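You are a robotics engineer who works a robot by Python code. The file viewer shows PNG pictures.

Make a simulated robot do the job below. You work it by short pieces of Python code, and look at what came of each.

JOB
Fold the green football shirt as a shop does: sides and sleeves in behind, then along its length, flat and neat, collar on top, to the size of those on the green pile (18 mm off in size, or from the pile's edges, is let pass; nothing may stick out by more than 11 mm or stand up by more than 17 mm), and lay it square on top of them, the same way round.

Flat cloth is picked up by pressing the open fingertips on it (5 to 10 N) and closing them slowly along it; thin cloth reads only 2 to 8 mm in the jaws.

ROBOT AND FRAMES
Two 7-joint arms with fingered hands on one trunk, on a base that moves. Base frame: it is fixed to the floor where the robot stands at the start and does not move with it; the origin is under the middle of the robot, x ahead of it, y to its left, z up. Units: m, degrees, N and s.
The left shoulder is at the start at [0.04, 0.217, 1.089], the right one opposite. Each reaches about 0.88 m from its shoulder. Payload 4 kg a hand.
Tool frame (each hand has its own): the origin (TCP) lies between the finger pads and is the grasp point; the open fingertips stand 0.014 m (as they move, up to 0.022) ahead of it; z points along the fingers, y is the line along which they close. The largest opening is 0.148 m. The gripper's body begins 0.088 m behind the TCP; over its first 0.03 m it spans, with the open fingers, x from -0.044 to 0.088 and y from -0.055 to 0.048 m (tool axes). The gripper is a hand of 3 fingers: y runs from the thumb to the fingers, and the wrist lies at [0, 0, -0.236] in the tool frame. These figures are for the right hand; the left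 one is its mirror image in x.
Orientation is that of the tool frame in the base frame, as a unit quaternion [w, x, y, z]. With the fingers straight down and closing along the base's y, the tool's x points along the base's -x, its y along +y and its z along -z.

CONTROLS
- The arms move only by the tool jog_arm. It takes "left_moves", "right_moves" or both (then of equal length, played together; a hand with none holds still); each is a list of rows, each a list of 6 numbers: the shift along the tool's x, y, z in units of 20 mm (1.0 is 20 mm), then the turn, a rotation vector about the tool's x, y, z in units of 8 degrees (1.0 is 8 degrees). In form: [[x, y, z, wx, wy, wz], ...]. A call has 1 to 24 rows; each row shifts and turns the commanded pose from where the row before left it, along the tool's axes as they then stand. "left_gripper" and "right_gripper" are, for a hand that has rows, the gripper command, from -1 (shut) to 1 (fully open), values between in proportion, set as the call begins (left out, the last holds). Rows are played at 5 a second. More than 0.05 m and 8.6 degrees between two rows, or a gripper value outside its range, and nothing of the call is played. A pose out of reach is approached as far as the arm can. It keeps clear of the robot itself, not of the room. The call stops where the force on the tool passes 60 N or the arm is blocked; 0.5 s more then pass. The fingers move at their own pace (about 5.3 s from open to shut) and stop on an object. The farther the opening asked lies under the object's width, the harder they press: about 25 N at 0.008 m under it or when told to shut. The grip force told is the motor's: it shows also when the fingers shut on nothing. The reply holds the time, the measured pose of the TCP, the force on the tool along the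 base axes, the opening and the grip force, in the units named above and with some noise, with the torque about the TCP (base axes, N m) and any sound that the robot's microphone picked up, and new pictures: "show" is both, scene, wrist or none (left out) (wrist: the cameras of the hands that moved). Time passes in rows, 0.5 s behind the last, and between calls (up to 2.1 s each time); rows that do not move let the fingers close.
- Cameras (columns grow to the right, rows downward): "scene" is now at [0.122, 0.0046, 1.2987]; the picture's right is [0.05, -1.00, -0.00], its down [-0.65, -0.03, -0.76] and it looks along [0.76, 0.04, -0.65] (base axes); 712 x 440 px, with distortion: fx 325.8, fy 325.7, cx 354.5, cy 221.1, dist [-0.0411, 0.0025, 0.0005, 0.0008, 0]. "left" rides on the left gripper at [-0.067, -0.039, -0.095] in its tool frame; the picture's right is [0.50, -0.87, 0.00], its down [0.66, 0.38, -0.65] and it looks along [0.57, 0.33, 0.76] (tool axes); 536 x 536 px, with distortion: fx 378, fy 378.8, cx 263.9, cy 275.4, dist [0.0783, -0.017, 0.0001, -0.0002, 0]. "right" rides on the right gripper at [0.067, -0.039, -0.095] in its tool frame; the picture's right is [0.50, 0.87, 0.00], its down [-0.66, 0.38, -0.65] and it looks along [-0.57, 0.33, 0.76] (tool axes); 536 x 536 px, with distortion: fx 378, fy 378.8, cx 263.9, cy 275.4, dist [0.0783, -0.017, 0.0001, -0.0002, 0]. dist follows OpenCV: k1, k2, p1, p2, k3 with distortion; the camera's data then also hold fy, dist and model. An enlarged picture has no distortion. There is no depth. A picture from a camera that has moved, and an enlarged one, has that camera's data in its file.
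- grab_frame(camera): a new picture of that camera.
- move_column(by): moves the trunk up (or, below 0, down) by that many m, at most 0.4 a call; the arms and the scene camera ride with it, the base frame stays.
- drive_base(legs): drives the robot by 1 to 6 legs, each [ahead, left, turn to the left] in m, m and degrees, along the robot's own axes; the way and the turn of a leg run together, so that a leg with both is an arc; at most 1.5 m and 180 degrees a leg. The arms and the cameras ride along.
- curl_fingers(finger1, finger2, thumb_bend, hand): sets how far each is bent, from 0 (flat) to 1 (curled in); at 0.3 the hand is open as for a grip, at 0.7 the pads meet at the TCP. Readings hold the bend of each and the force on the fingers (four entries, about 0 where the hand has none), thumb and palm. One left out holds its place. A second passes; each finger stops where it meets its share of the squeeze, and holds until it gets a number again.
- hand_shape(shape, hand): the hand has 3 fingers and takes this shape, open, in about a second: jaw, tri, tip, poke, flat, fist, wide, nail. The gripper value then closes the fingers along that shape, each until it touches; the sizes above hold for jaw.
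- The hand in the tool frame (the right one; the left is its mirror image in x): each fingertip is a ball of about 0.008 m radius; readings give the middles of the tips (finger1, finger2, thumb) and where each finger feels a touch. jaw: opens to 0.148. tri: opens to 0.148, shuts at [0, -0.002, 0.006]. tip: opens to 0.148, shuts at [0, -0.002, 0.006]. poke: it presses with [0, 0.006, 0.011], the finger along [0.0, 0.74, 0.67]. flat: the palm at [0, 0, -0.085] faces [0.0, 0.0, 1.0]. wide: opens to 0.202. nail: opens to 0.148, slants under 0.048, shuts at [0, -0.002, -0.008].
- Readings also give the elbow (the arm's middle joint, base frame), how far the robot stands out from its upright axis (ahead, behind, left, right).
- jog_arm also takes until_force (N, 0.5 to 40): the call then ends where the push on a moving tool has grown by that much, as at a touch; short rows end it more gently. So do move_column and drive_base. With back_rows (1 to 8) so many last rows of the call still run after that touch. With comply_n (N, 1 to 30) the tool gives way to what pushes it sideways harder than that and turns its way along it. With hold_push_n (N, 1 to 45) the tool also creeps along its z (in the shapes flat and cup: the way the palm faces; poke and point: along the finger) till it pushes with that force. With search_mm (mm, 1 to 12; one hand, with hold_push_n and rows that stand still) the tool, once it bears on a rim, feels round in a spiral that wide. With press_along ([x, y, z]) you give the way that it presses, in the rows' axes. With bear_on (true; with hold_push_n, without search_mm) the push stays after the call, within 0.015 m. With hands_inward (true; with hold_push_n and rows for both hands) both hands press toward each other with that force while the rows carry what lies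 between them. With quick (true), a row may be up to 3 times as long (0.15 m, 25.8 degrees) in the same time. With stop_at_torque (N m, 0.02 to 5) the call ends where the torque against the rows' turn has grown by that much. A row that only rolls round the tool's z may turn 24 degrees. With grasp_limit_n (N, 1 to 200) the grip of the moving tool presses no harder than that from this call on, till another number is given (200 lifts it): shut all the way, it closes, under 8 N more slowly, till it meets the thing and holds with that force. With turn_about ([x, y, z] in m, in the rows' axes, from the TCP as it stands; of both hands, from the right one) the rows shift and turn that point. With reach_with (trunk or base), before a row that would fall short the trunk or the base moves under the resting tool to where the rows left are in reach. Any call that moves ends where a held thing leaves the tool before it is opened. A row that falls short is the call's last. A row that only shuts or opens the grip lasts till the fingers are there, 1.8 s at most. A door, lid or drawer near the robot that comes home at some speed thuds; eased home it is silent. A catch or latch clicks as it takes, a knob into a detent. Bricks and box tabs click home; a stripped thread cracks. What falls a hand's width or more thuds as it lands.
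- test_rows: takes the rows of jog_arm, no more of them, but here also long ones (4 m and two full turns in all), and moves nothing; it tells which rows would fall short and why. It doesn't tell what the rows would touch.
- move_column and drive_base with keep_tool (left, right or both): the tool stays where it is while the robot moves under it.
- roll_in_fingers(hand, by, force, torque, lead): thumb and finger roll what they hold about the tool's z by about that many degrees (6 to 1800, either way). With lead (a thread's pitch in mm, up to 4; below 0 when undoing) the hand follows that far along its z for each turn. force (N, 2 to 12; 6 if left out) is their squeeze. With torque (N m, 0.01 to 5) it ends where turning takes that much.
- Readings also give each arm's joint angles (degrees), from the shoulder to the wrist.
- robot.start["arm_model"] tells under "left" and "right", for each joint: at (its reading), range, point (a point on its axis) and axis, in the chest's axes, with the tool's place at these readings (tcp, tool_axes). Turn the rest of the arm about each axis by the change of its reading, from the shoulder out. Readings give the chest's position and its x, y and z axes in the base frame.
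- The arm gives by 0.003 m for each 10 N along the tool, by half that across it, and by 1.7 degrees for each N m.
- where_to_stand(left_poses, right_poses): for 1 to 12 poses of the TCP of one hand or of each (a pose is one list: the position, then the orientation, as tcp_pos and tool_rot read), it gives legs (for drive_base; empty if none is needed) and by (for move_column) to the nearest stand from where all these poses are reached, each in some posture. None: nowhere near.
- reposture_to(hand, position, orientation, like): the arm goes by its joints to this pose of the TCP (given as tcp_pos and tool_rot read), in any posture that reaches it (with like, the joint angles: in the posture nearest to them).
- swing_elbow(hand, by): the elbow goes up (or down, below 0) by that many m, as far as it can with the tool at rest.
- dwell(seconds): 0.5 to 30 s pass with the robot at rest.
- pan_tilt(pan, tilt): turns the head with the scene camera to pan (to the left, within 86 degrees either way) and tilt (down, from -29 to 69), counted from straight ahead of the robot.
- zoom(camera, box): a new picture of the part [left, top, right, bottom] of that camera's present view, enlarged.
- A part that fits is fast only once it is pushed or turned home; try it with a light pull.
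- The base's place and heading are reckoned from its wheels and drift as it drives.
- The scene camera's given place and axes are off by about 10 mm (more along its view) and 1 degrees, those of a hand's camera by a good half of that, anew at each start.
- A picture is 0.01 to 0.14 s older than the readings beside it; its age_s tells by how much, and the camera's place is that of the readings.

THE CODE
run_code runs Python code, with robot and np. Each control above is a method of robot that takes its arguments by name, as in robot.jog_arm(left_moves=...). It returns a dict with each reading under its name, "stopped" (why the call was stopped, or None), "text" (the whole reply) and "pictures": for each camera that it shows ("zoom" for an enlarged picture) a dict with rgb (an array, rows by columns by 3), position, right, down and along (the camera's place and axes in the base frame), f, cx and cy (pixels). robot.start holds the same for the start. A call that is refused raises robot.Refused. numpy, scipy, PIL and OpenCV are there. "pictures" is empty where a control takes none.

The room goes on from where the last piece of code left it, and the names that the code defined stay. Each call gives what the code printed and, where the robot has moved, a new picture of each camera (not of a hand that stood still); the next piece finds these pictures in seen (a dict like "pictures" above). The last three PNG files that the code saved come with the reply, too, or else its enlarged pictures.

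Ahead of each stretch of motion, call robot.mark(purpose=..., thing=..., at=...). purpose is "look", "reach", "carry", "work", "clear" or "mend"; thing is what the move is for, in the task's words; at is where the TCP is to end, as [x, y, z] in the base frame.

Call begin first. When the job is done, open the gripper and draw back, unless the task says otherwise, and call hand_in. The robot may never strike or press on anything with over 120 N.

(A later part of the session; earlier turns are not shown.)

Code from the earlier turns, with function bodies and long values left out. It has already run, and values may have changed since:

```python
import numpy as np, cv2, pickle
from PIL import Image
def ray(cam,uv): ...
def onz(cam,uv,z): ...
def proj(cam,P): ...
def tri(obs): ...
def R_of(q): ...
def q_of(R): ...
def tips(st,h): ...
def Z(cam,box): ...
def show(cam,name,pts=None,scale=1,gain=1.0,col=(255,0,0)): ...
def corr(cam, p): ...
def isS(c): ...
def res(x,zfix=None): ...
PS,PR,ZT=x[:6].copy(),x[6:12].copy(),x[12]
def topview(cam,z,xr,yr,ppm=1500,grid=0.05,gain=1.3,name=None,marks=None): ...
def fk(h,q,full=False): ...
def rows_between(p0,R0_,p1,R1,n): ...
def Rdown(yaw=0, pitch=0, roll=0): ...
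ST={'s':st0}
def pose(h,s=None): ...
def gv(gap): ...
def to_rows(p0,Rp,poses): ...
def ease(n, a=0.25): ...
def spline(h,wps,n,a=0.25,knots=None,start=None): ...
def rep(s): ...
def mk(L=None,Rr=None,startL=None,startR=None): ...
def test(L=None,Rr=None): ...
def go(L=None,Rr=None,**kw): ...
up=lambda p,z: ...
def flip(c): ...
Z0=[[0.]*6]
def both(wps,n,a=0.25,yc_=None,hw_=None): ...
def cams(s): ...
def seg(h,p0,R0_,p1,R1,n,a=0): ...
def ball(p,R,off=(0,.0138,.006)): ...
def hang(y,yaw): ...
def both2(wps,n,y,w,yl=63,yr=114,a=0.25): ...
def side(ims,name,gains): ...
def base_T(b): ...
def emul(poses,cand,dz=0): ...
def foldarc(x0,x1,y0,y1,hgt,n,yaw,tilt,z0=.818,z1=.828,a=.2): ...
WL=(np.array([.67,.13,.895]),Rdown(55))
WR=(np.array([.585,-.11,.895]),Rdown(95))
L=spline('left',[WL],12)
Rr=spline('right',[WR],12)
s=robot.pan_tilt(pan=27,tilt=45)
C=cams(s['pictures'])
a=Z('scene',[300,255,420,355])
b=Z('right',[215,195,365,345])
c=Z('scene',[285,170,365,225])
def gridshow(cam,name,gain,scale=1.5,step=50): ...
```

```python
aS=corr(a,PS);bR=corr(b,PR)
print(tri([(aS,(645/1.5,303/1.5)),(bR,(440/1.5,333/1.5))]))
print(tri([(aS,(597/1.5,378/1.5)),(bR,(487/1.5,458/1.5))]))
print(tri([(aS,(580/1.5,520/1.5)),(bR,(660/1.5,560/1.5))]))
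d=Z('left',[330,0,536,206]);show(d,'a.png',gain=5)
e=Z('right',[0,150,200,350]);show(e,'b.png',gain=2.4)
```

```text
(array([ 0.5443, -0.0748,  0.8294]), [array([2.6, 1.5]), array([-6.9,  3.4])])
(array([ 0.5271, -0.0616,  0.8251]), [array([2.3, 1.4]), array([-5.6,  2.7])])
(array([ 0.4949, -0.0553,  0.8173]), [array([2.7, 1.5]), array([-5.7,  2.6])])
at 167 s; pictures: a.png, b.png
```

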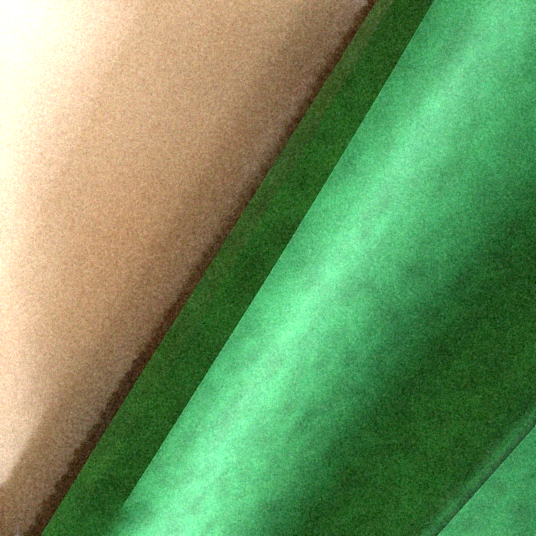

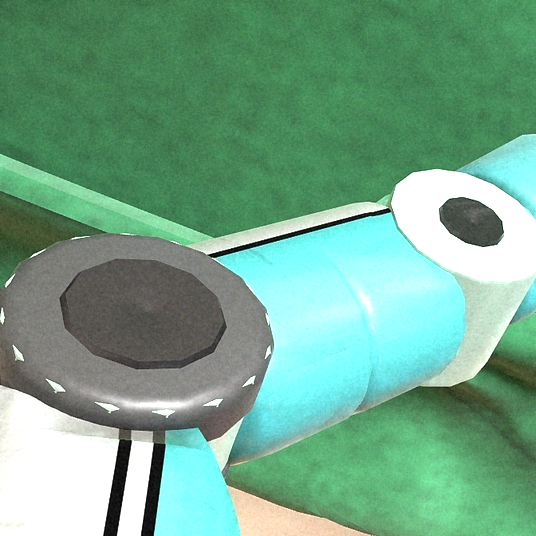

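```python
robot.mark(purpose='work',thing='smooth the folded left sleeve of the green football shirt',at=[.532,-.10,.821])
Rr=spline('right',[(np.array([.535,-.035,.865]),Rdown(68)),(np.array([.523,-.028,.826]),Rdown(60)),(np.array([.524,-.04,.8208]),Rdown(60))],11)
Rr+=[(np.array([.524+.008*f,-.04-.07*f,.8205]),Rdown(60)) for f in ease(12,.1)]
test(None,Rr)
s=go(None,Rr)
Rr=spline('right',[(np.array([.53,-.135,.85]),Rdown(58)),(np.array([.513,-.255,.85]),Rdown(50))],10)
robot.mark(purpose='reach',thing='right sleeve and right side edge of the green football shirt',at=[.512,-.265,.817])
s=go(None,Rr,right_gripper=gv(.021),show='both')
a=Z('scene',[280,160,530,380]);show(a,'a.png',gain=2,scale=1.7)
topview(corr(a,PS),.808,(.44,.92),(-.32,.12),ppm=2000,name='b.png',gain=1.7,grid=.02)
topview(cams(s['pictures'])['right'],.806,(.44,.60),(-.32,-.16),ppm=4000,grid=.02,name='c.png',marks=tips(s,'right'),gain=2);
```

```text
every row is in reach
right fingertips at the last pose, as now bent (base frame): [[0.514, -0.122, 0.814], [0.531, -0.093, 0.814], [0.548, -0.122, 0.814]]
t 173.2 stopped None base [0.1678, -0.0078, -30.7] chest z 1.0933
left [0.6682, 0.1343, 0.8952] z [-0. -0. -1.] y [-0.82  0.57  0.  ] F [0.1, -0.9, -0.5] gap 0.024 gf 0.1 ff [0.0, 0.0, 0.0, 0.0, 0.0, 0.0] q [100.6, 76.9, -94.0, 125.2, -122.5, 114.9, 6.3] elb [0.583, 0.401, 1.113]
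right [0.5312, -0.1116, 0.8196] z [ 0. -0. -1.] y [-0.87  0.5  -0.  ] F [0.6, 1.1, 0.9] gap 0.0251 gf 0.0 ff [0.0, 0.0, 0.0, 0.0, 0.0, 0.1] q [85.8, -1.1, -92.3, 103.0, -129.5, 107.9, 68.9] elb [0.419, -0.369, 1.066]
t 174.5 stopped stopped in row 5 (right hand): the held thing left the tool; the commanded pose is now the measured one base [0.1678, -0.0078, -30.7] chest z 1.0933
left [0.6681, 0.1339, 0.8953] z [-0. -0. -1.] y [-0.82  0.57  0.  ] F [0.2, -0.6, -0.7] gap 0.024 gf 0.0 ff [0.0, 0.0, 0.0, 0.1, 0.0, 0.0] q [100.6, 77.0, -94.0, 125.2, -122.5, 114.9, 6.2] elb [0.583, 0.401, 1.112]
right [0.5283, -0.1534, 0.8496] z [-0.  0. -1.] y [-0.83  0.55  0.  ] F [0.7, 0.5, -0.1] gap 0.0208 gf 0.0 ff [0.0, 0.0, 0.0, 0.0, 0.0, 0.0] q [88.8, 5.1, -89.8, 106.0, -126.6, 109.7, 68.3] elb [0.401, -0.405, 1.086]
at 174 s; pictures: scene, right, a.png, b.png, c.png
```

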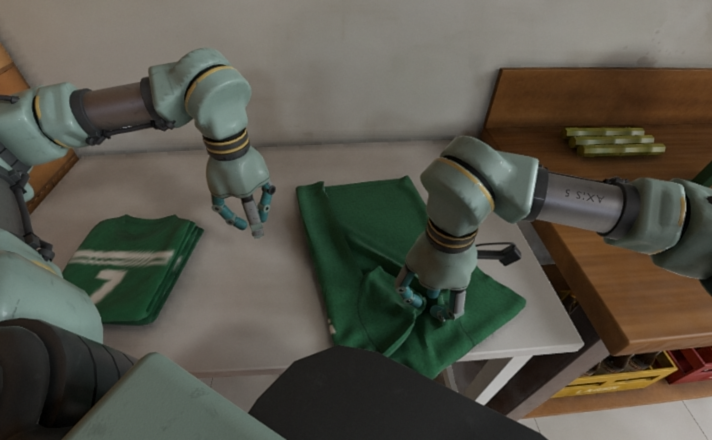

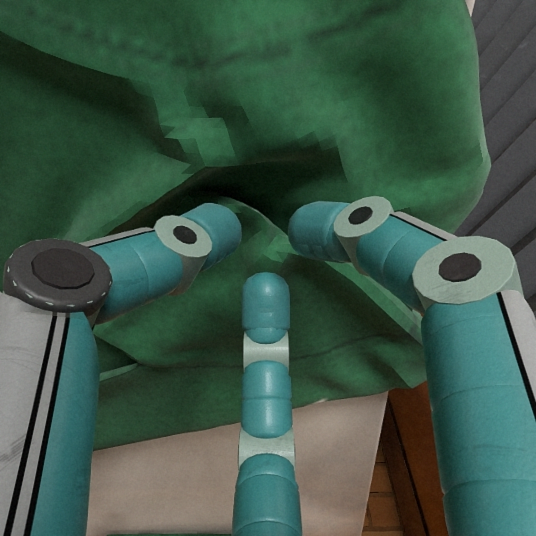

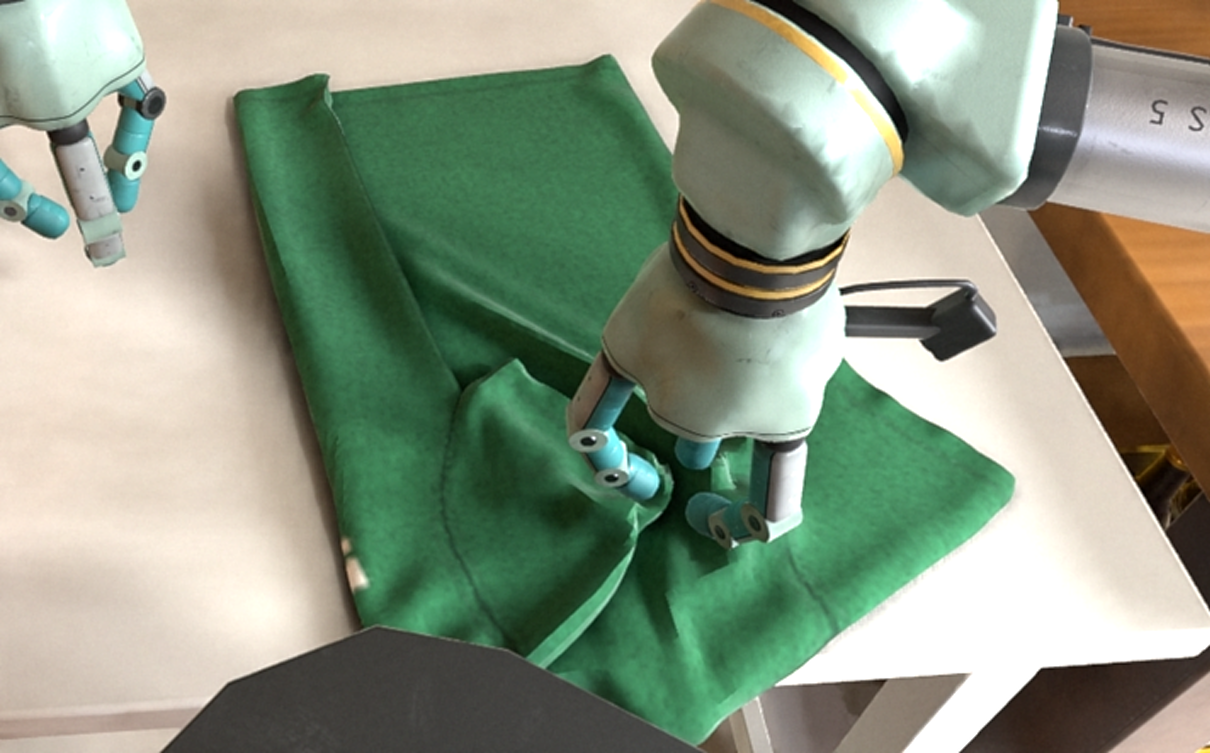

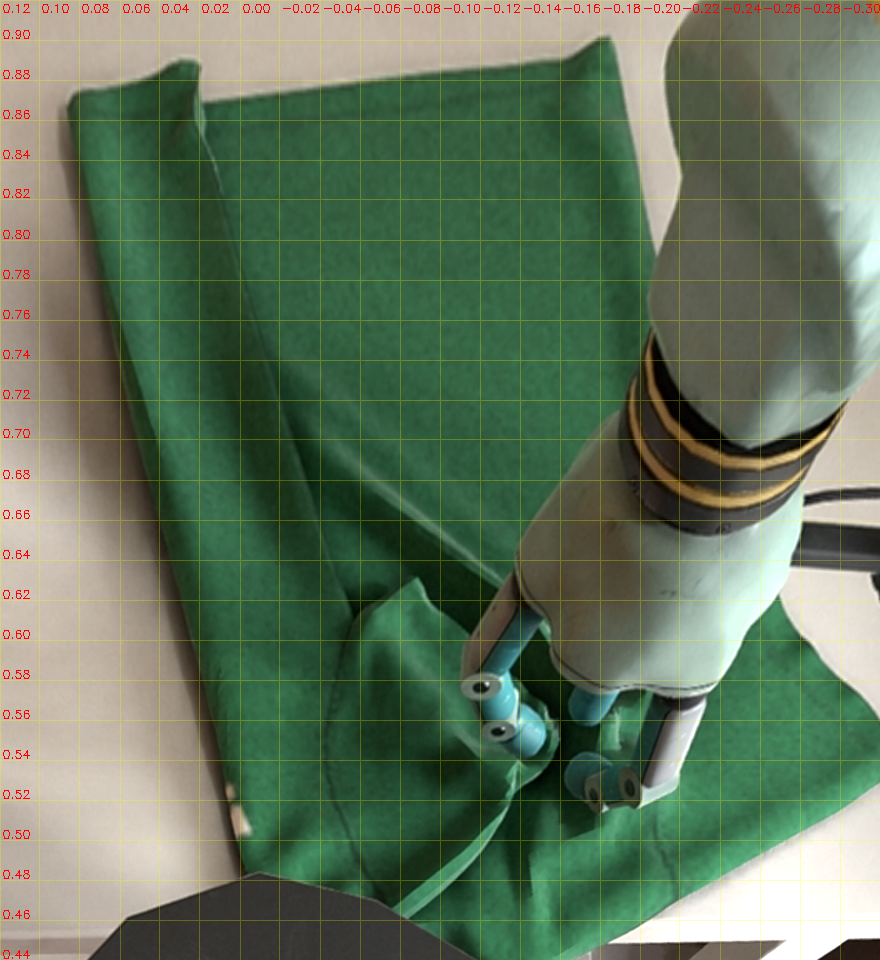

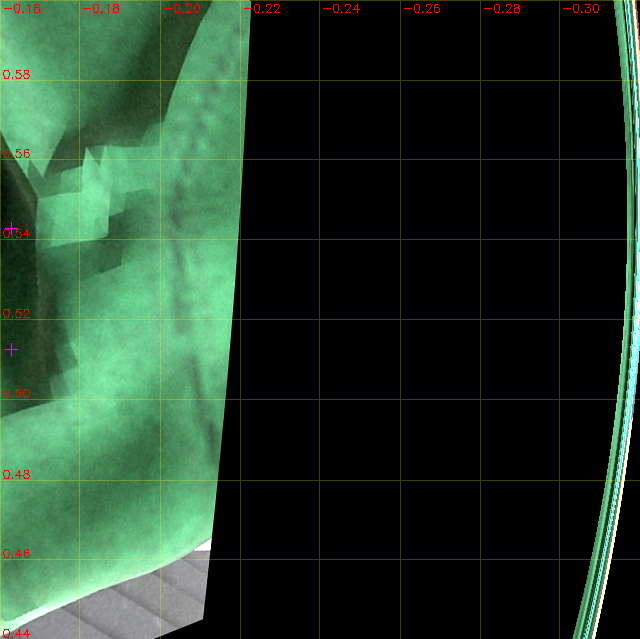

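```python
robot.mark(purpose='mend',thing='draw the green football shirt back square',at=[.538,.05,.819])
cL=np.array([.535,-.014,0])
L=spline('left',[(np.array([.57,.03,.87]),Rdown(55)),(up(cL,.83),Rdown(55))],12)
Rr=spline('right',[(np.array([.52,-.25,.875]),Rdown(50))],12)
test(L+spline('left',[(np.array([.538,.05,.819]),Rdown(44))],6,start=L[-1]),Rr+[Rr[-1]]*6)
s=go(L,Rr)
s=go([(up(cL,z),Rdown(55)) for z in (.826,.822,.819,.816,.813)],None,until_force=3)
pl,_=pose('left')
L=spline('left',[(up([.538,.051],pl[2]),Rdown(44))],12,a=.15)
s=go(L,None)
s=go(spline('left',[(np.array([.545,.06,.855]),Rdown(42)),(np.array([.70,.10,.89]),Rdown(30))],9),None)
a=Z('scene',[280,160,530,380]);show(a,'a.png',gain=2,scale=1.7)
topview(corr(a,PS),.808,(.44,.92),(-.32,.12),ppm=2000,name='b.png',gain=1.7,grid=.02);
```

```text
left hand would fall short: row 16, 17 (row 16: joint 4 at its end (1 is at the shoulder); short by 0.014 m and 2.0 degrees; the last pose is in reach with the trunk moved by 0.1 m; with reach_with the robot looks for a place from which the rows are in reach)
left fingertips at the last pose, as now bent (base frame): [[0.542, 0.068, 0.813], [0.518, 0.044, 0.813], [0.551, 0.034, 0.813]]
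right fingertips at the last pose, as now bent (base frame): [[0.503, -0.256, 0.87], [0.523, -0.233, 0.869], [0.534, -0.262, 0.87]]
t 178.2 stopped None base [0.1678, -0.0078, -30.7] chest z 1.0927
left [0.5341, -0.0149, 0.8296] z [-0. -0. -1.] y [-0.82  0.57  0.  ] F [-0.1, -0.2, 0.1] gap 0.024 gf 0.0 ff [0.0, 0.1, 0.0, 0.0, 0.0, 0.0] q [85.8, 46.9, -91.4, 141.6, -130.2, 108.6, 55.9] elb [0.668, 0.23, 1.073]
right [0.5202, -0.25, 0.8749] z [-0.  0. -1.] y [-0.77  0.64  0.  ] F [0.5, 0.4, 0.4] gap 0.0208 gf 0.1 ff [0.1, 0.1, 0.1, 0.0, 0.1, 0.1] q [92.2, 18.5, -89.1, 108.4, -123.3, 110.6, 63.3] elb [0.348, -0.472, 1.108]
t 179.9 stopped stopped in row 5 (left hand): the force on the tool changed by as much as was asked; the commanded pose now lies on the row's line, as far along as the tool got base [0.1678, -0.0078, -30.7] chest z 1.0926
left [0.5352, -0.0149, 0.8184] z [ 0. -0. -1.] y [-0.82  0.58 -0.  ] F [-0.7, -0.6, 2.0] gap 0.0235 gf 0.0 ff [0.0, 0.0, 0.0, 0.1, 0.0, 0.0] q [84.5, 46.9, -92.7, 141.4, -132.4, 107.9, 55.8] elb [0.667, 0.23, 1.066]
right [0.5203, -0.2501, 0.8748] z [-0.  0. -1.] y [-0.77  0.64  0.  ] F [0.9, 0.5, 0.2] gap 0.0208 gf 0.1 ff [0.0, 0.0, 0.1, 0.0, 0.0, 0.1] q [92.2, 18.5, -89.1, 108.3, -123.3, 110.6, 63.2] elb [0.348, -0.472, 1.108]
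t 181.5 stopped None base [0.1678, -0.0078, -30.7] chest z 1.0927
left [0.5377, 0.0165, 0.8185] z [ 0. -0. -1.] y [-0.76  0.65 -0.  ] F [-0.2, -2.3, 2.7] gap 0.023 gf 0.0 ff [0.0, 0.1, 0.0, 0.0, 0.1, 0.0] q [85.3, 52.9, -94.1, 144.5, -132.1, 106.4, 48.6] elb [0.658, 0.268, 1.071]
right [0.5201, -0.2499, 0.875] z [-0.  0. -1.] y [-0.77  0.64  0.  ] F [0.7, 0.2, 0.2] gap 0.0208 gf 0.0 ff [0.0, 0.0, 0.0, 0.1, 0.1, 0.0] q [92.2, 18.5, -89.1, 108.4, -123.3, 110.6, 63.3] elb [0.348, -0.472, 1.108]
t 182.4 stopped None base [0.1678, -0.0078, -30.7] chest z 1.0927
left [0.5391, 0.0203, 0.8205] z [-0.    0.01 -1.  ] y [-0.75  0.66  0.01] F [-0.6, -0.4, 0.1] gap 0.0251 gf 0.0 ff [0.0, 0.0, 0.1, 0.0, 0.0, 0.0] q [85.9, 53.5, -94.2, 144.5, -131.4, 106.5, 47.0] elb [0.657, 0.271, 1.074]
right [0.5202, -0.2497, 0.875] z [-0.  0. -1.] y [-0.77  0.64  0.  ] F [0.6, 0.2, 0.5] gap 0.0208 gf 0.1 ff [0.1, 0.0, 0.0, 0.0, 0.0, 0.0] q [92.2, 18.5, -89.1, 108.4, -123.3, 110.6, 63.3] elb [0.348, -0.472, 1.108]
at 182 s; pictures: scene, right, left, a.png, b.png
```

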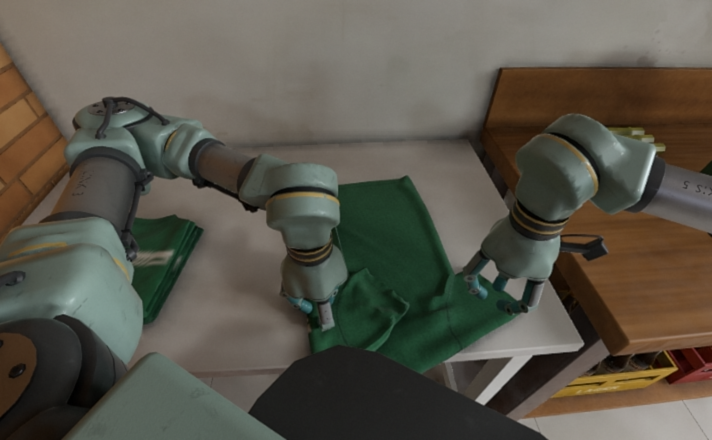

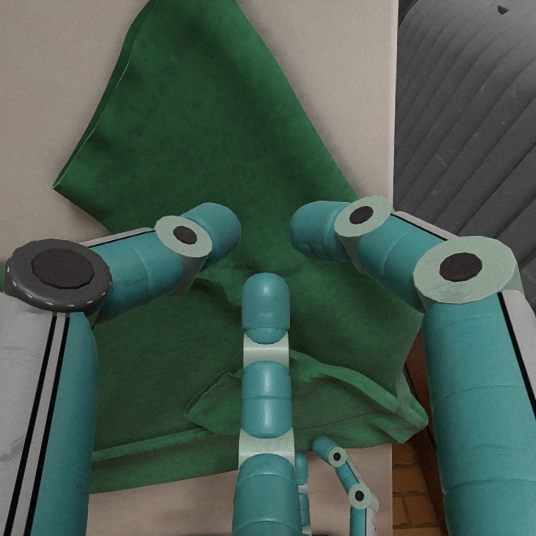

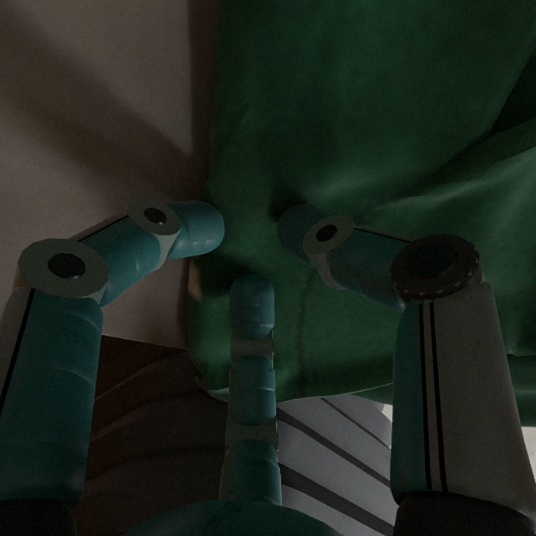

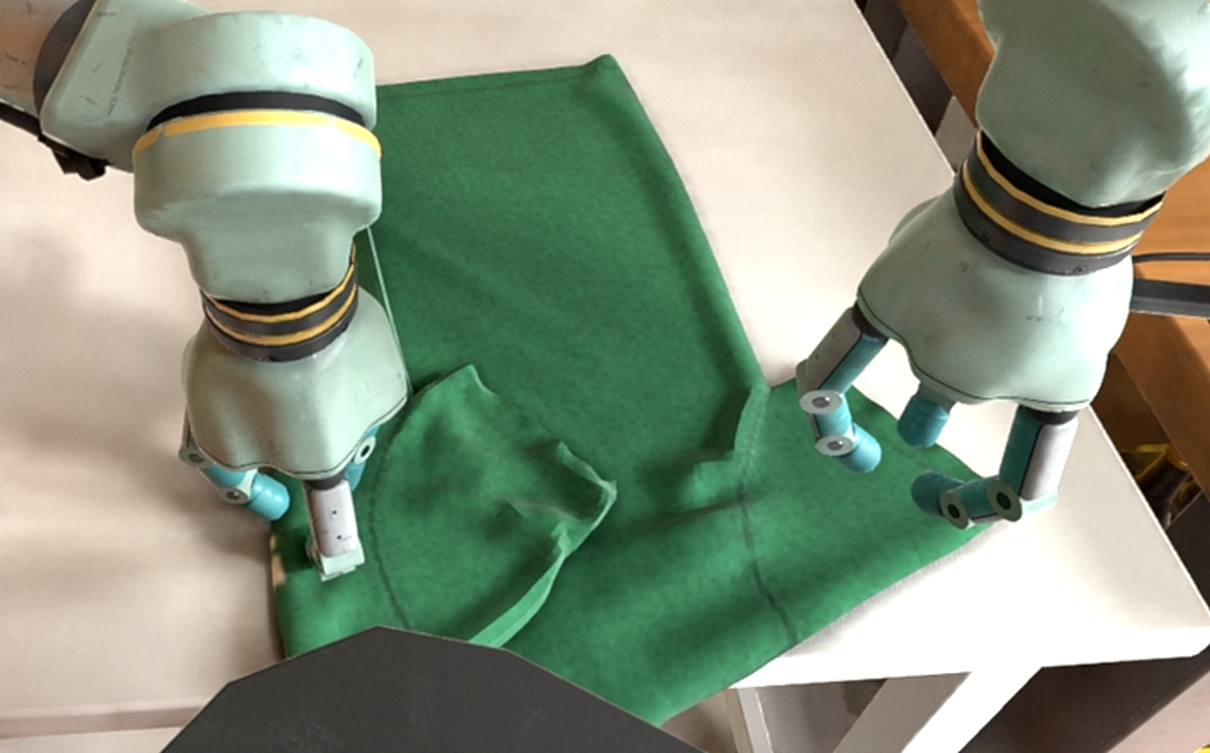

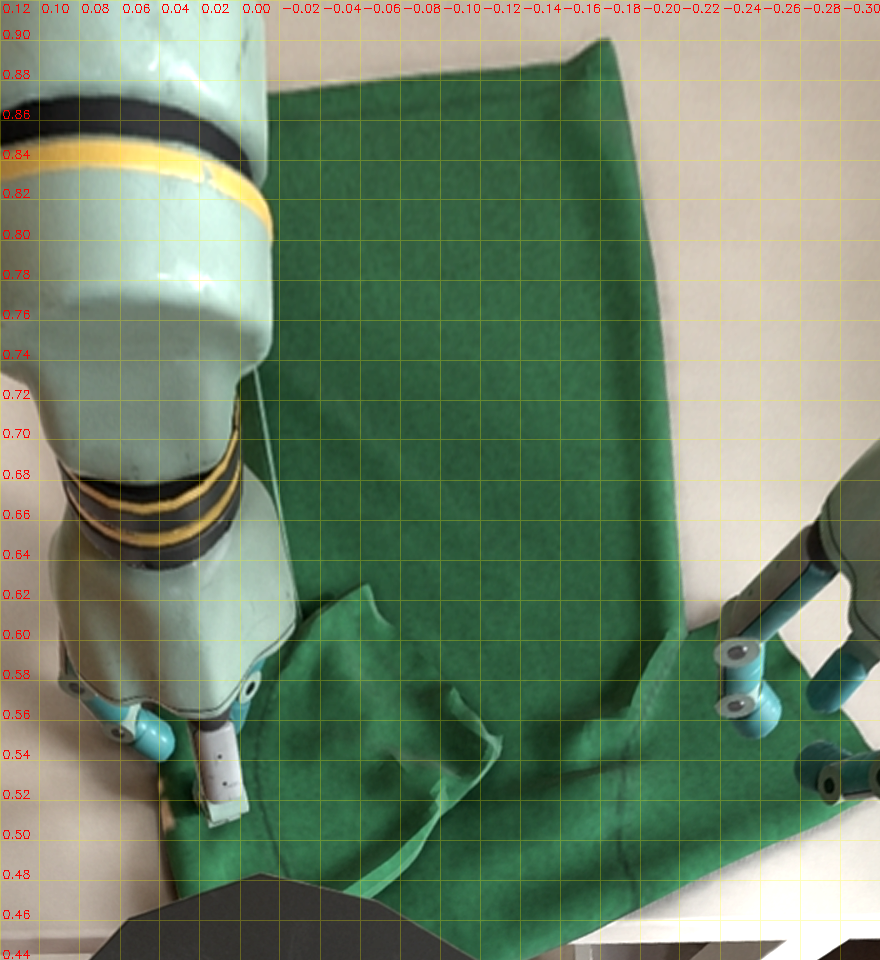

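```python
def tgo(L=None,Rr=None,**kw):
    t=robot.test_rows(**mk(L,Rr))['text']
    if not t.startswith('every'):
        print('NOT MOVED:',t);raise RuntimeError('out of reach')
    return go(L,Rr,**kw)
topview(cams(seen)['right'],.806,(.44,.64),(-.36,-.16),ppm=3200,grid=.02,name='c.png',gain=2)
robot.mark(purpose='reach',thing='right sleeve and right side edge of the green football shirt',at=[.53,-.295,.817])
cL=np.array([.862,-.176,0]);RL=Rdown(7);cR=np.array([.534,-.293,0]);RR=Rdown(55)
L=spline('left',[(np.array([.545,.018,.85]),Rdown(47,-5)),(np.array([.66,-.03,.89]),Rdown(33,-2)),(np.array([.80,-.14,.875]),Rdown(13)),(up(cL,.842),RL)],20)
Rr=spline('right',[(up(cR,.845),RR)],20)
s=tgo(L,Rr,left_gripper=gv(.021),show='both')
C=cams(s['pictures'])
topview(C['left'],.808,(.79,.93),(-.25,-.09),ppm=4000,grid=.02,name='a.png',marks=tips(s,'left'),gain=5)
topview(C['right'],.806,(.46,.62),(-.36,-.2),ppm=4000,grid=.02,name='b.png',marks=tips(s,'right'),gain=2);
```

```text
t 183.6 stopped stopped in row 4 (left hand): the held thing left the tool; the commanded pose is now the measured one base [0.1678, -0.0078, -30.7] chest z 1.0927
left [0.5461, 0.018, 0.851] z [-0.08 -0.   -1.  ] y [-0.73  0.68  0.06] F [0.2, -0.6, -0.2] gap 0.0208 gf 0.0 ff [0.1, 0.1, 0.1, 0.0, 0.1, 0.0] q [89.1, 55.6, -90.1, 140.2, -120.7, 106.3, 38.5] elb [0.653, 0.284, 1.09]
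right [0.5217, -0.2535, 0.8724] z [-0.01  0.   -1.  ] y [-0.77  0.64  0.01] F [0.4, 0.3, 0.6] gap 0.0208 gf 0.0 ff [0.0, 0.1, 0.0, 0.1, 0.0, 0.0] q [92.1, 18.8, -89.5, 107.9, -123.3, 110.2, 62.1] elb [0.347, -0.473, 1.107]
at 184 s; pictures: scene, right, left, c.png, a.png, b.png
```

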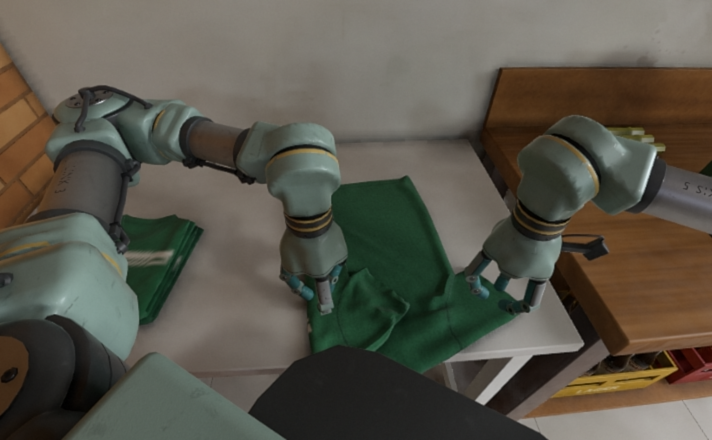

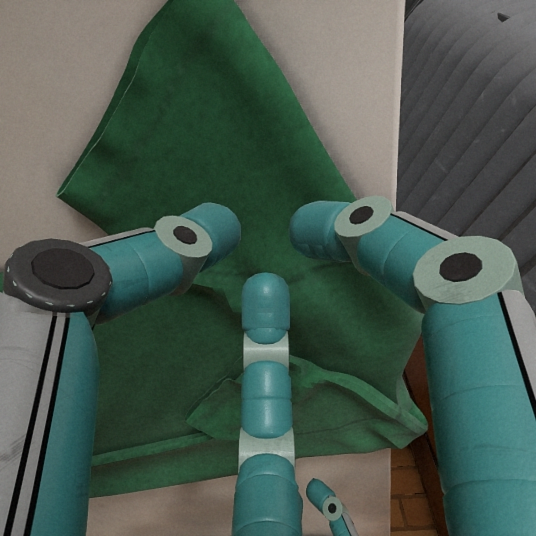

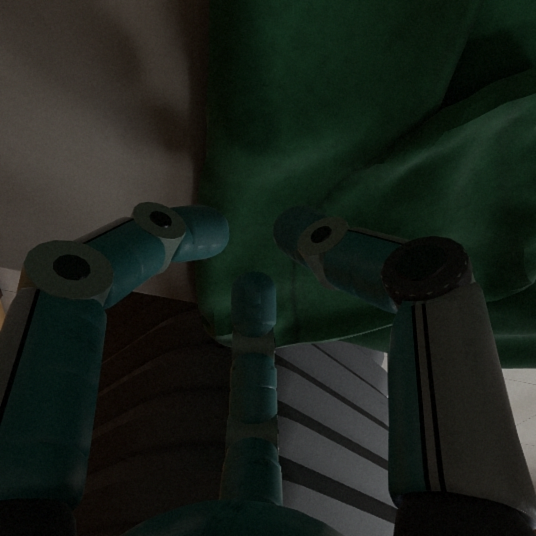

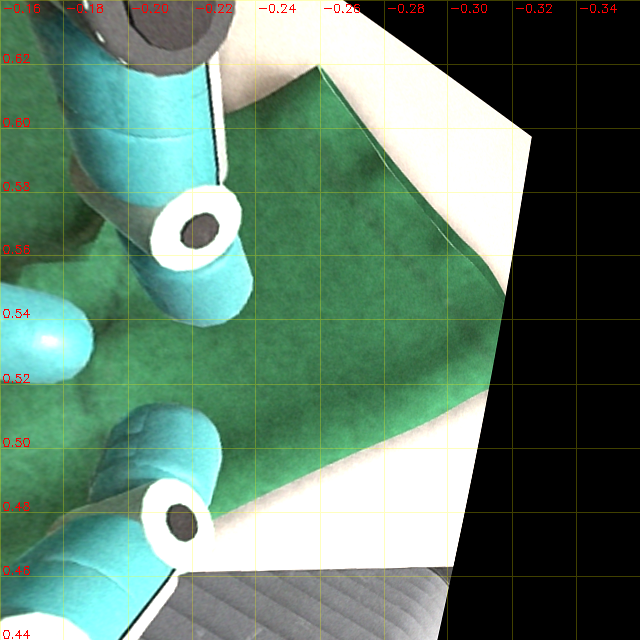

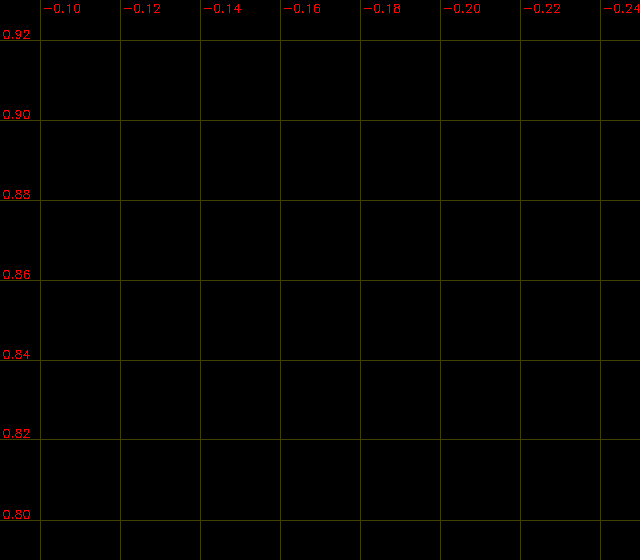

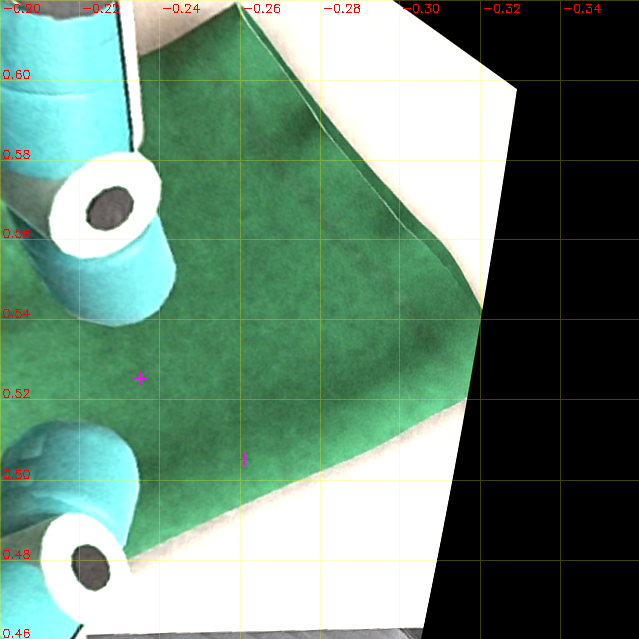

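```python
cR=np.array([.534,-.305,0])
L=spline('left',[(np.array([.66,-.03,.89]),Rdown(33,-2)),(np.array([.80,-.14,.875]),Rdown(13)),(up(cL,.842),RL)],17)
Rr=spline('right',[(up(cR,.845),RR)],17)
s=tgo(L,Rr,show='both')
C=cams(s['pictures'])
topview(C['left'],.808,(.79,.93),(-.25,-.09),ppm=4000,grid=.02,name='a.png',marks=tips(s,'left'),gain=5)
topview(C['right'],.806,(.46,.62),(-.36,-.2),ppm=4000,grid=.02,name='b.png',marks=tips(s,'right'),gain=2)
a=Z('scene',[280,160,530,380])
topview(corr(a,PS),.808,(.44,.92),(-.32,.12),ppm=2000,name='c.png',gain=1.7,grid=.02);
```

```text
t 188.3 stopped None base [0.1678, -0.0078, -30.7] chest z 1.0927
left [0.8645, -0.1794, 0.8419] z [ 0.    0.01 -1.  ] y [-0.12  0.99  0.01] F [-0.4, -0.3, -0.5] gap 0.0208 gf 0.1 ff [0.0, 0.0, 0.0, 0.0, 0.0, 0.0] q [91.0, 7.8, -103.7, 20.0, -110.0, 104.2, -73.5] elb [0.634, -0.012, 1.093]
right [0.5333, -0.3058, 0.8445] z [-0.  0. -1.] y [-0.82  0.57  0.  ] F [0.5, 0.8, 0.9] gap 0.0208 gf 0.0 ff [0.0, 0.1, 0.1, 0.1, 0.0, 0.0] q [90.6, 23.6, -92.7, 103.6, -123.7, 105.8, 50.9] elb [0.325, -0.494, 1.096]
at 188 s; pictures: scene, right, left, a.png, b.png, c.png
```

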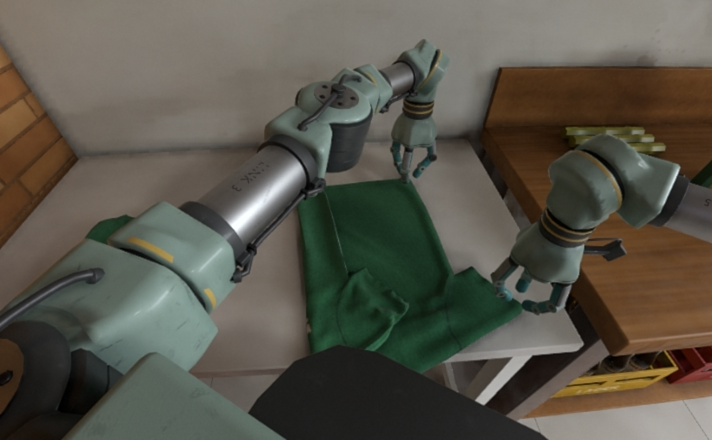

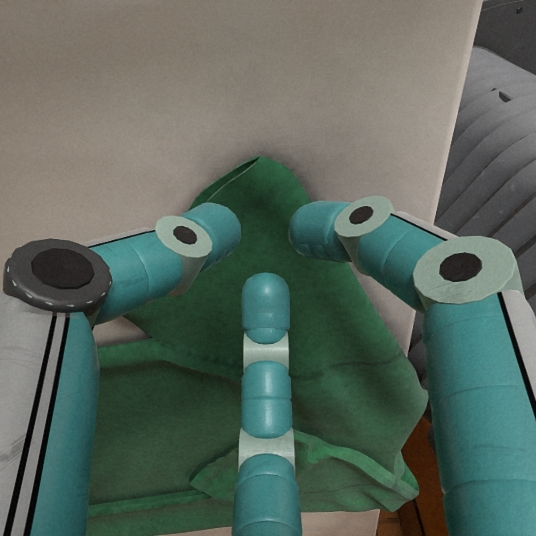

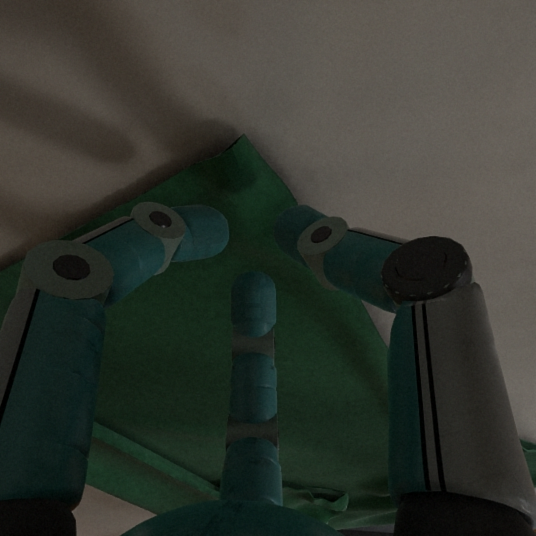

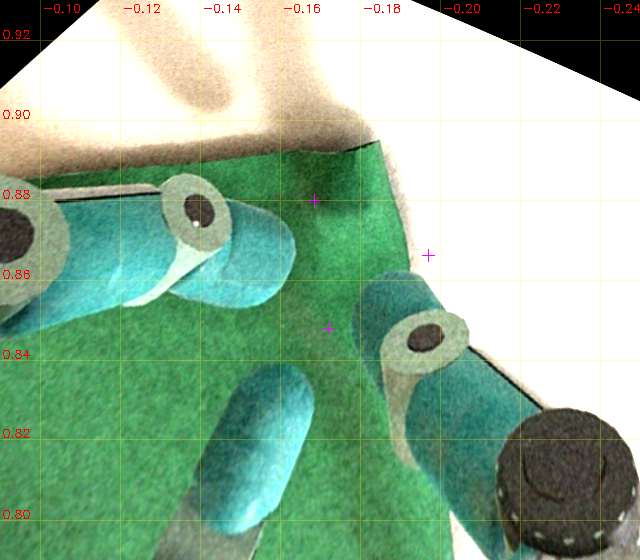

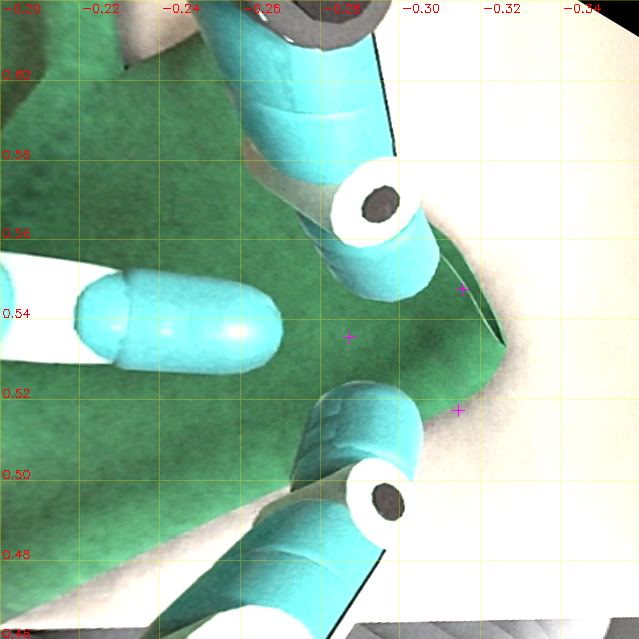

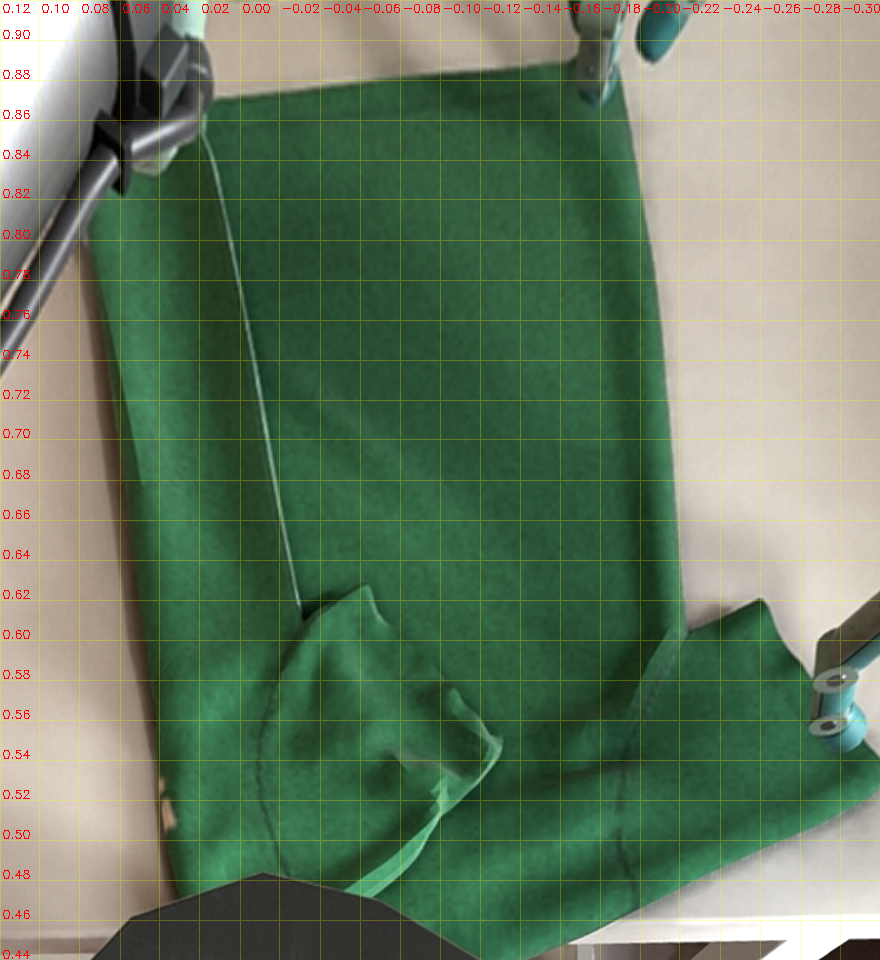

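```python
cL=np.array([.859,-.180,0]);cR=np.array([.534,-.305,0])
zs=(.836,.829,.823,.82,.817,.814,.811)
s=tgo([(up(cL,z),RL) for z in zs],[(up(cR,z),RR) for z in zs],until_force=4)
s=rep(robot.jog_arm(left_moves=Z0*2,right_moves=Z0*2,hold_push_n=6))
s=rep(robot.jog_arm(left_moves=Z0*6,right_moves=Z0*6,left_gripper=-1,right_gripper=-1,hold_push_n=6))
robot.mark(purpose='work',thing='fold the right side and sleeve of the green football shirt in',at=[.499,-.037,.832])
pl,Rl=pose('left');pr,Rr_=pose('right')
FL=foldarc(pl[0],.845,pl[1],-.062,.042,21,7,-46,z0=pl[2],z1=.828)
FR=foldarc(pr[0],.499,pr[1],-.037,.092,21,55,-8,z0=pr[2],z1=.836)
test(FL,FR)
s=tgo(FL[:7],FR[:7])
a=Z('scene',[280,160,530,380]);show(a,'a.png',gain=2,scale=1.5)
```

```text
t 190.7 stopped stopped in row 7 (right hand): the force on the tool changed by as much as was asked; the commanded pose now lies on the row's line, as far along as the tool got base [0.1678, -0.0078, -30.7] chest z 1.0926
left [0.8582, -0.1788, 0.8162] z [-0. -0. -1.] y [-0.13  0.99 -0.  ] F [-0.6, -0.4, 0.6] gap 0.0208 gf 0.0 ff [0.0, 0.0, 0.0, 0.0, 0.0, 0.1] q [89.2, 10.9, -102.5, 27.4, -109.9, 100.1, -66.9] elb [0.643, 0.006, 1.082]
right [0.5349, -0.304, 0.8168] z [-0.  0. -1.] y [-0.82  0.57  0.  ] F [0.5, 0.3, 3.1] gap 0.0219 gf 0.1 ff [0.1, 0.0, 0.0, 0.0, 0.0, 0.0] q [87.7, 23.1, -93.8, 102.9, -125.7, 103.5, 51.9] elb [0.326, -0.492, 1.077]
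t 191.8 stopped None base [0.1678, -0.0078, -30.7] chest z 1.0927
left [0.8584, -0.1788, 0.8154] z [ 0. -0. -1.] y [-0.13  0.99 -0.  ] F [-0.2, 0.2, 5.7] gap 0.0213 gf 0.0 ff [0.0, 0.1, 0.1, 0.0, 0.0, 0.0] q [89.0, 10.7, -102.5, 27.0, -109.9, 99.9, -67.0] elb [0.642, 0.005, 1.081]
right [0.5345, -0.3042, 0.8163] z [-0.  0. -1.] y [-0.82  0.57  0.  ] F [0.8, 0.5, 5.0] gap 0.0221 gf 0.1 ff [0.1, 0.0, 0.0, 0.1, 0.0, 0.0] q [87.6, 23.2, -93.9, 102.8, -125.7, 103.4, 51.8] elb [0.326, -0.492, 1.077]
t 194.3 stopped None base [0.1678, -0.0078, -30.7] chest z 1.0927
left [0.8573, -0.1798, 0.8163] z [ 0. -0. -1.] y [-0.13  0.99 -0.  ] F [-0.3, -0.4, 5.2] gap 0.0 gf 25.2 ff [0.0, 0.1, 0.0, 0.1, 0.0, 0.0] q [89.1, 10.8, -102.4, 27.2, -109.8, 99.9, -66.8] elb [0.642, 0.005, 1.081]
right [0.5347, -0.3043, 0.816] z [ 0.   -0.01 -1.  ] y [-0.82  0.57 -0.01] F [0.7, 0.2, 6.5] gap 0.0 gf 24.6 ff [0.1, 0.1, 0.0, 0.0, 0.0, 0.1] q [87.7, 23.0, -94.1, 102.9, -126.1, 103.5, 52.1] elb [0.327, -0.491, 1.077]
every row is in reach
left fingertips at the last pose, as now bent (base frame): [[0.849, -0.06, 0.817], [0.834, -0.061, 0.816], [0.844, -0.068, 0.823]]
right fingertips at the last pose, as now bent (base frame): [[0.491, -0.039, 0.83], [0.498, -0.031, 0.829], [0.502, -0.04, 0.829]]
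t 197.1 stopped None base [0.1678, -0.0078, -30.7] chest z 1.0927
left [0.8531, -0.1522, 0.8498] z [-0.01 -0.24 -0.97] y [-0.12  0.96 -0.24] F [-0.3, -1.4, -1.5] gap 0.0 gf 25.1 ff [0.0, 0.0, 0.0, 0.0, 0.0, 0.0] q [90.4, 30.3, -93.5, 56.7, -106.5, 90.3, -53.9] elb [0.674, 0.124, 1.094]
right [0.5272, -0.2468, 0.8934] z [-0.   -0.04 -1.  ] y [-0.82  0.57 -0.02] F [0.7, 0.0, 0.0] gap 0.0 gf 2.4 ff [0.1, 0.1, 0.0, 0.0, 0.0, 0.1] q [96.0, 16.3, -90.3, 106.9, -121.7, 111.6, 58.5] elb [0.356, -0.461, 1.131]
at 197 s; pictures: scene, right, left, a.png
```

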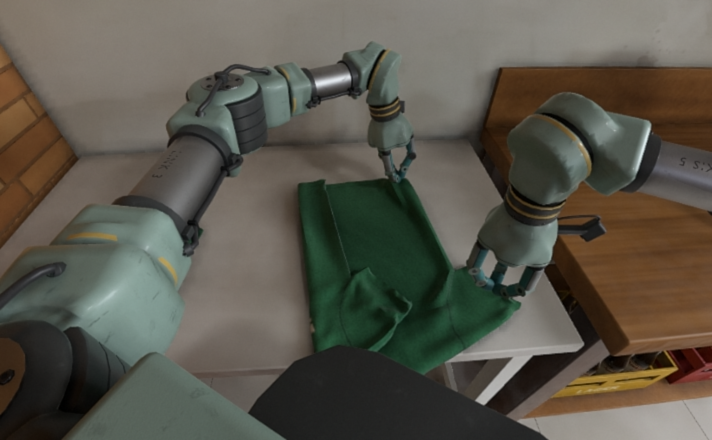

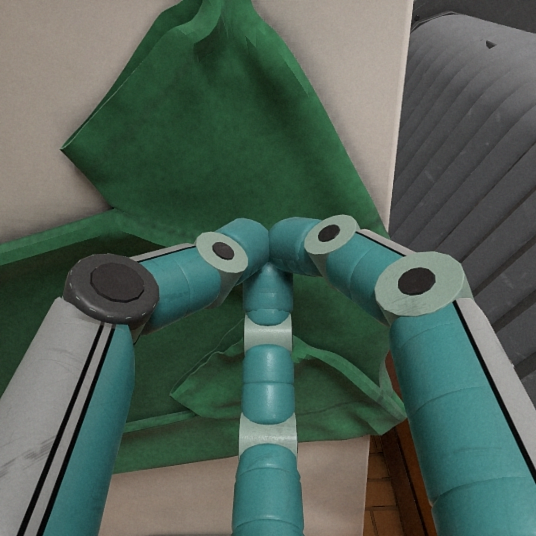

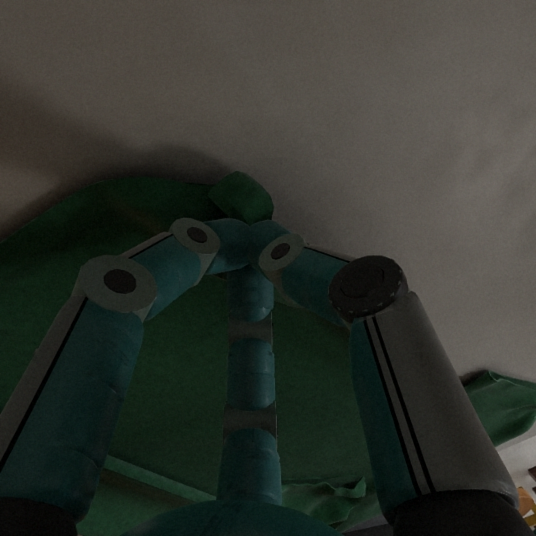

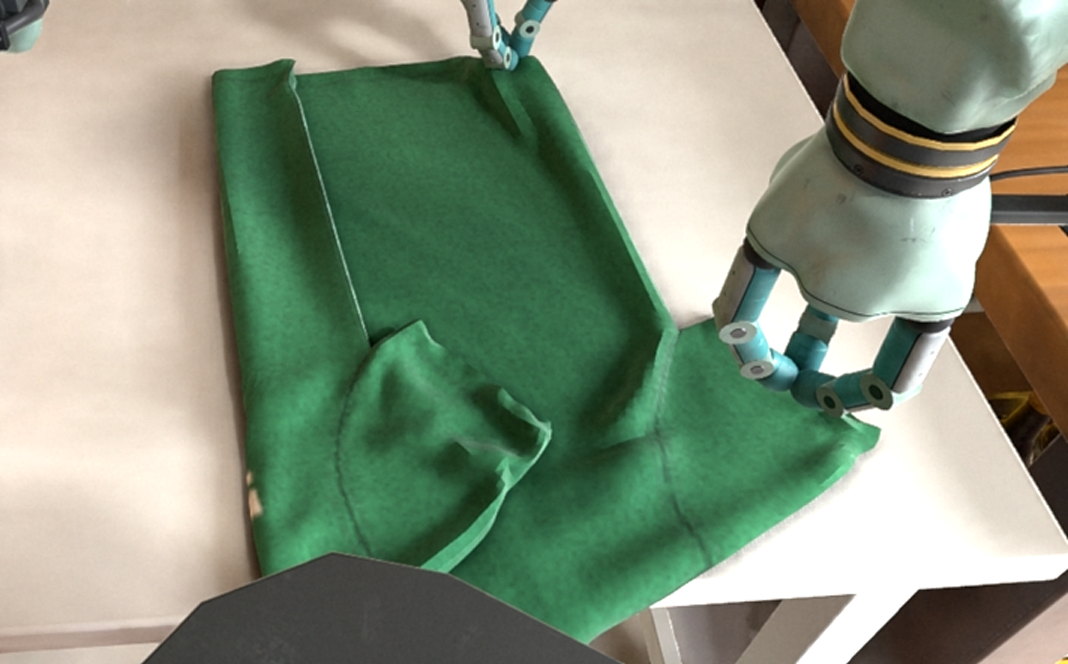

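```python
robot.mark(purpose='mend',thing='take the right sleeve of the green football shirt again',at=[.533,-.288,.817])
cR=np.array([.533,-.288,0])
s=tgo(None,spline('right',[(up(cR,.84),RR)],8),right_gripper=gv(.03),show='wrist')
topview(cams(s['pictures'])['right'],.806,(.46,.62),(-.36,-.2),ppm=4000,grid=.02,name='b.png',marks=tips(s,'right'),gain=2);
```

```text
t 199.3 stopped None base [0.1678, -0.0078, -30.7] chest z 1.0927
left [0.8529, -0.1522, 0.85] z [-0.01 -0.24 -0.97] y [-0.12  0.96 -0.24] F [0.1, -1.2, -1.4] gap 0.0 gf 25.3 ff [0.1, 0.0, 0.1, 0.0, 0.0, 0.0] q [90.4, 30.3, -93.5, 56.8, -106.5, 90.3, -53.8] elb [0.674, 0.124, 1.094]
right [0.5329, -0.288, 0.8403] z [-0. -0. -1.] y [-0.82  0.57  0.  ] F [0.3, 0.5, 0.7] gap 0.0311 gf 0.0 ff [0.0, 0.1, 0.0, 0.1, 0.1, 0.0] q [90.4, 21.5, -93.2, 104.5, -124.1, 105.5, 53.6] elb [0.334, -0.485, 1.094]
at 199 s; pictures: scene, right, b.png
```

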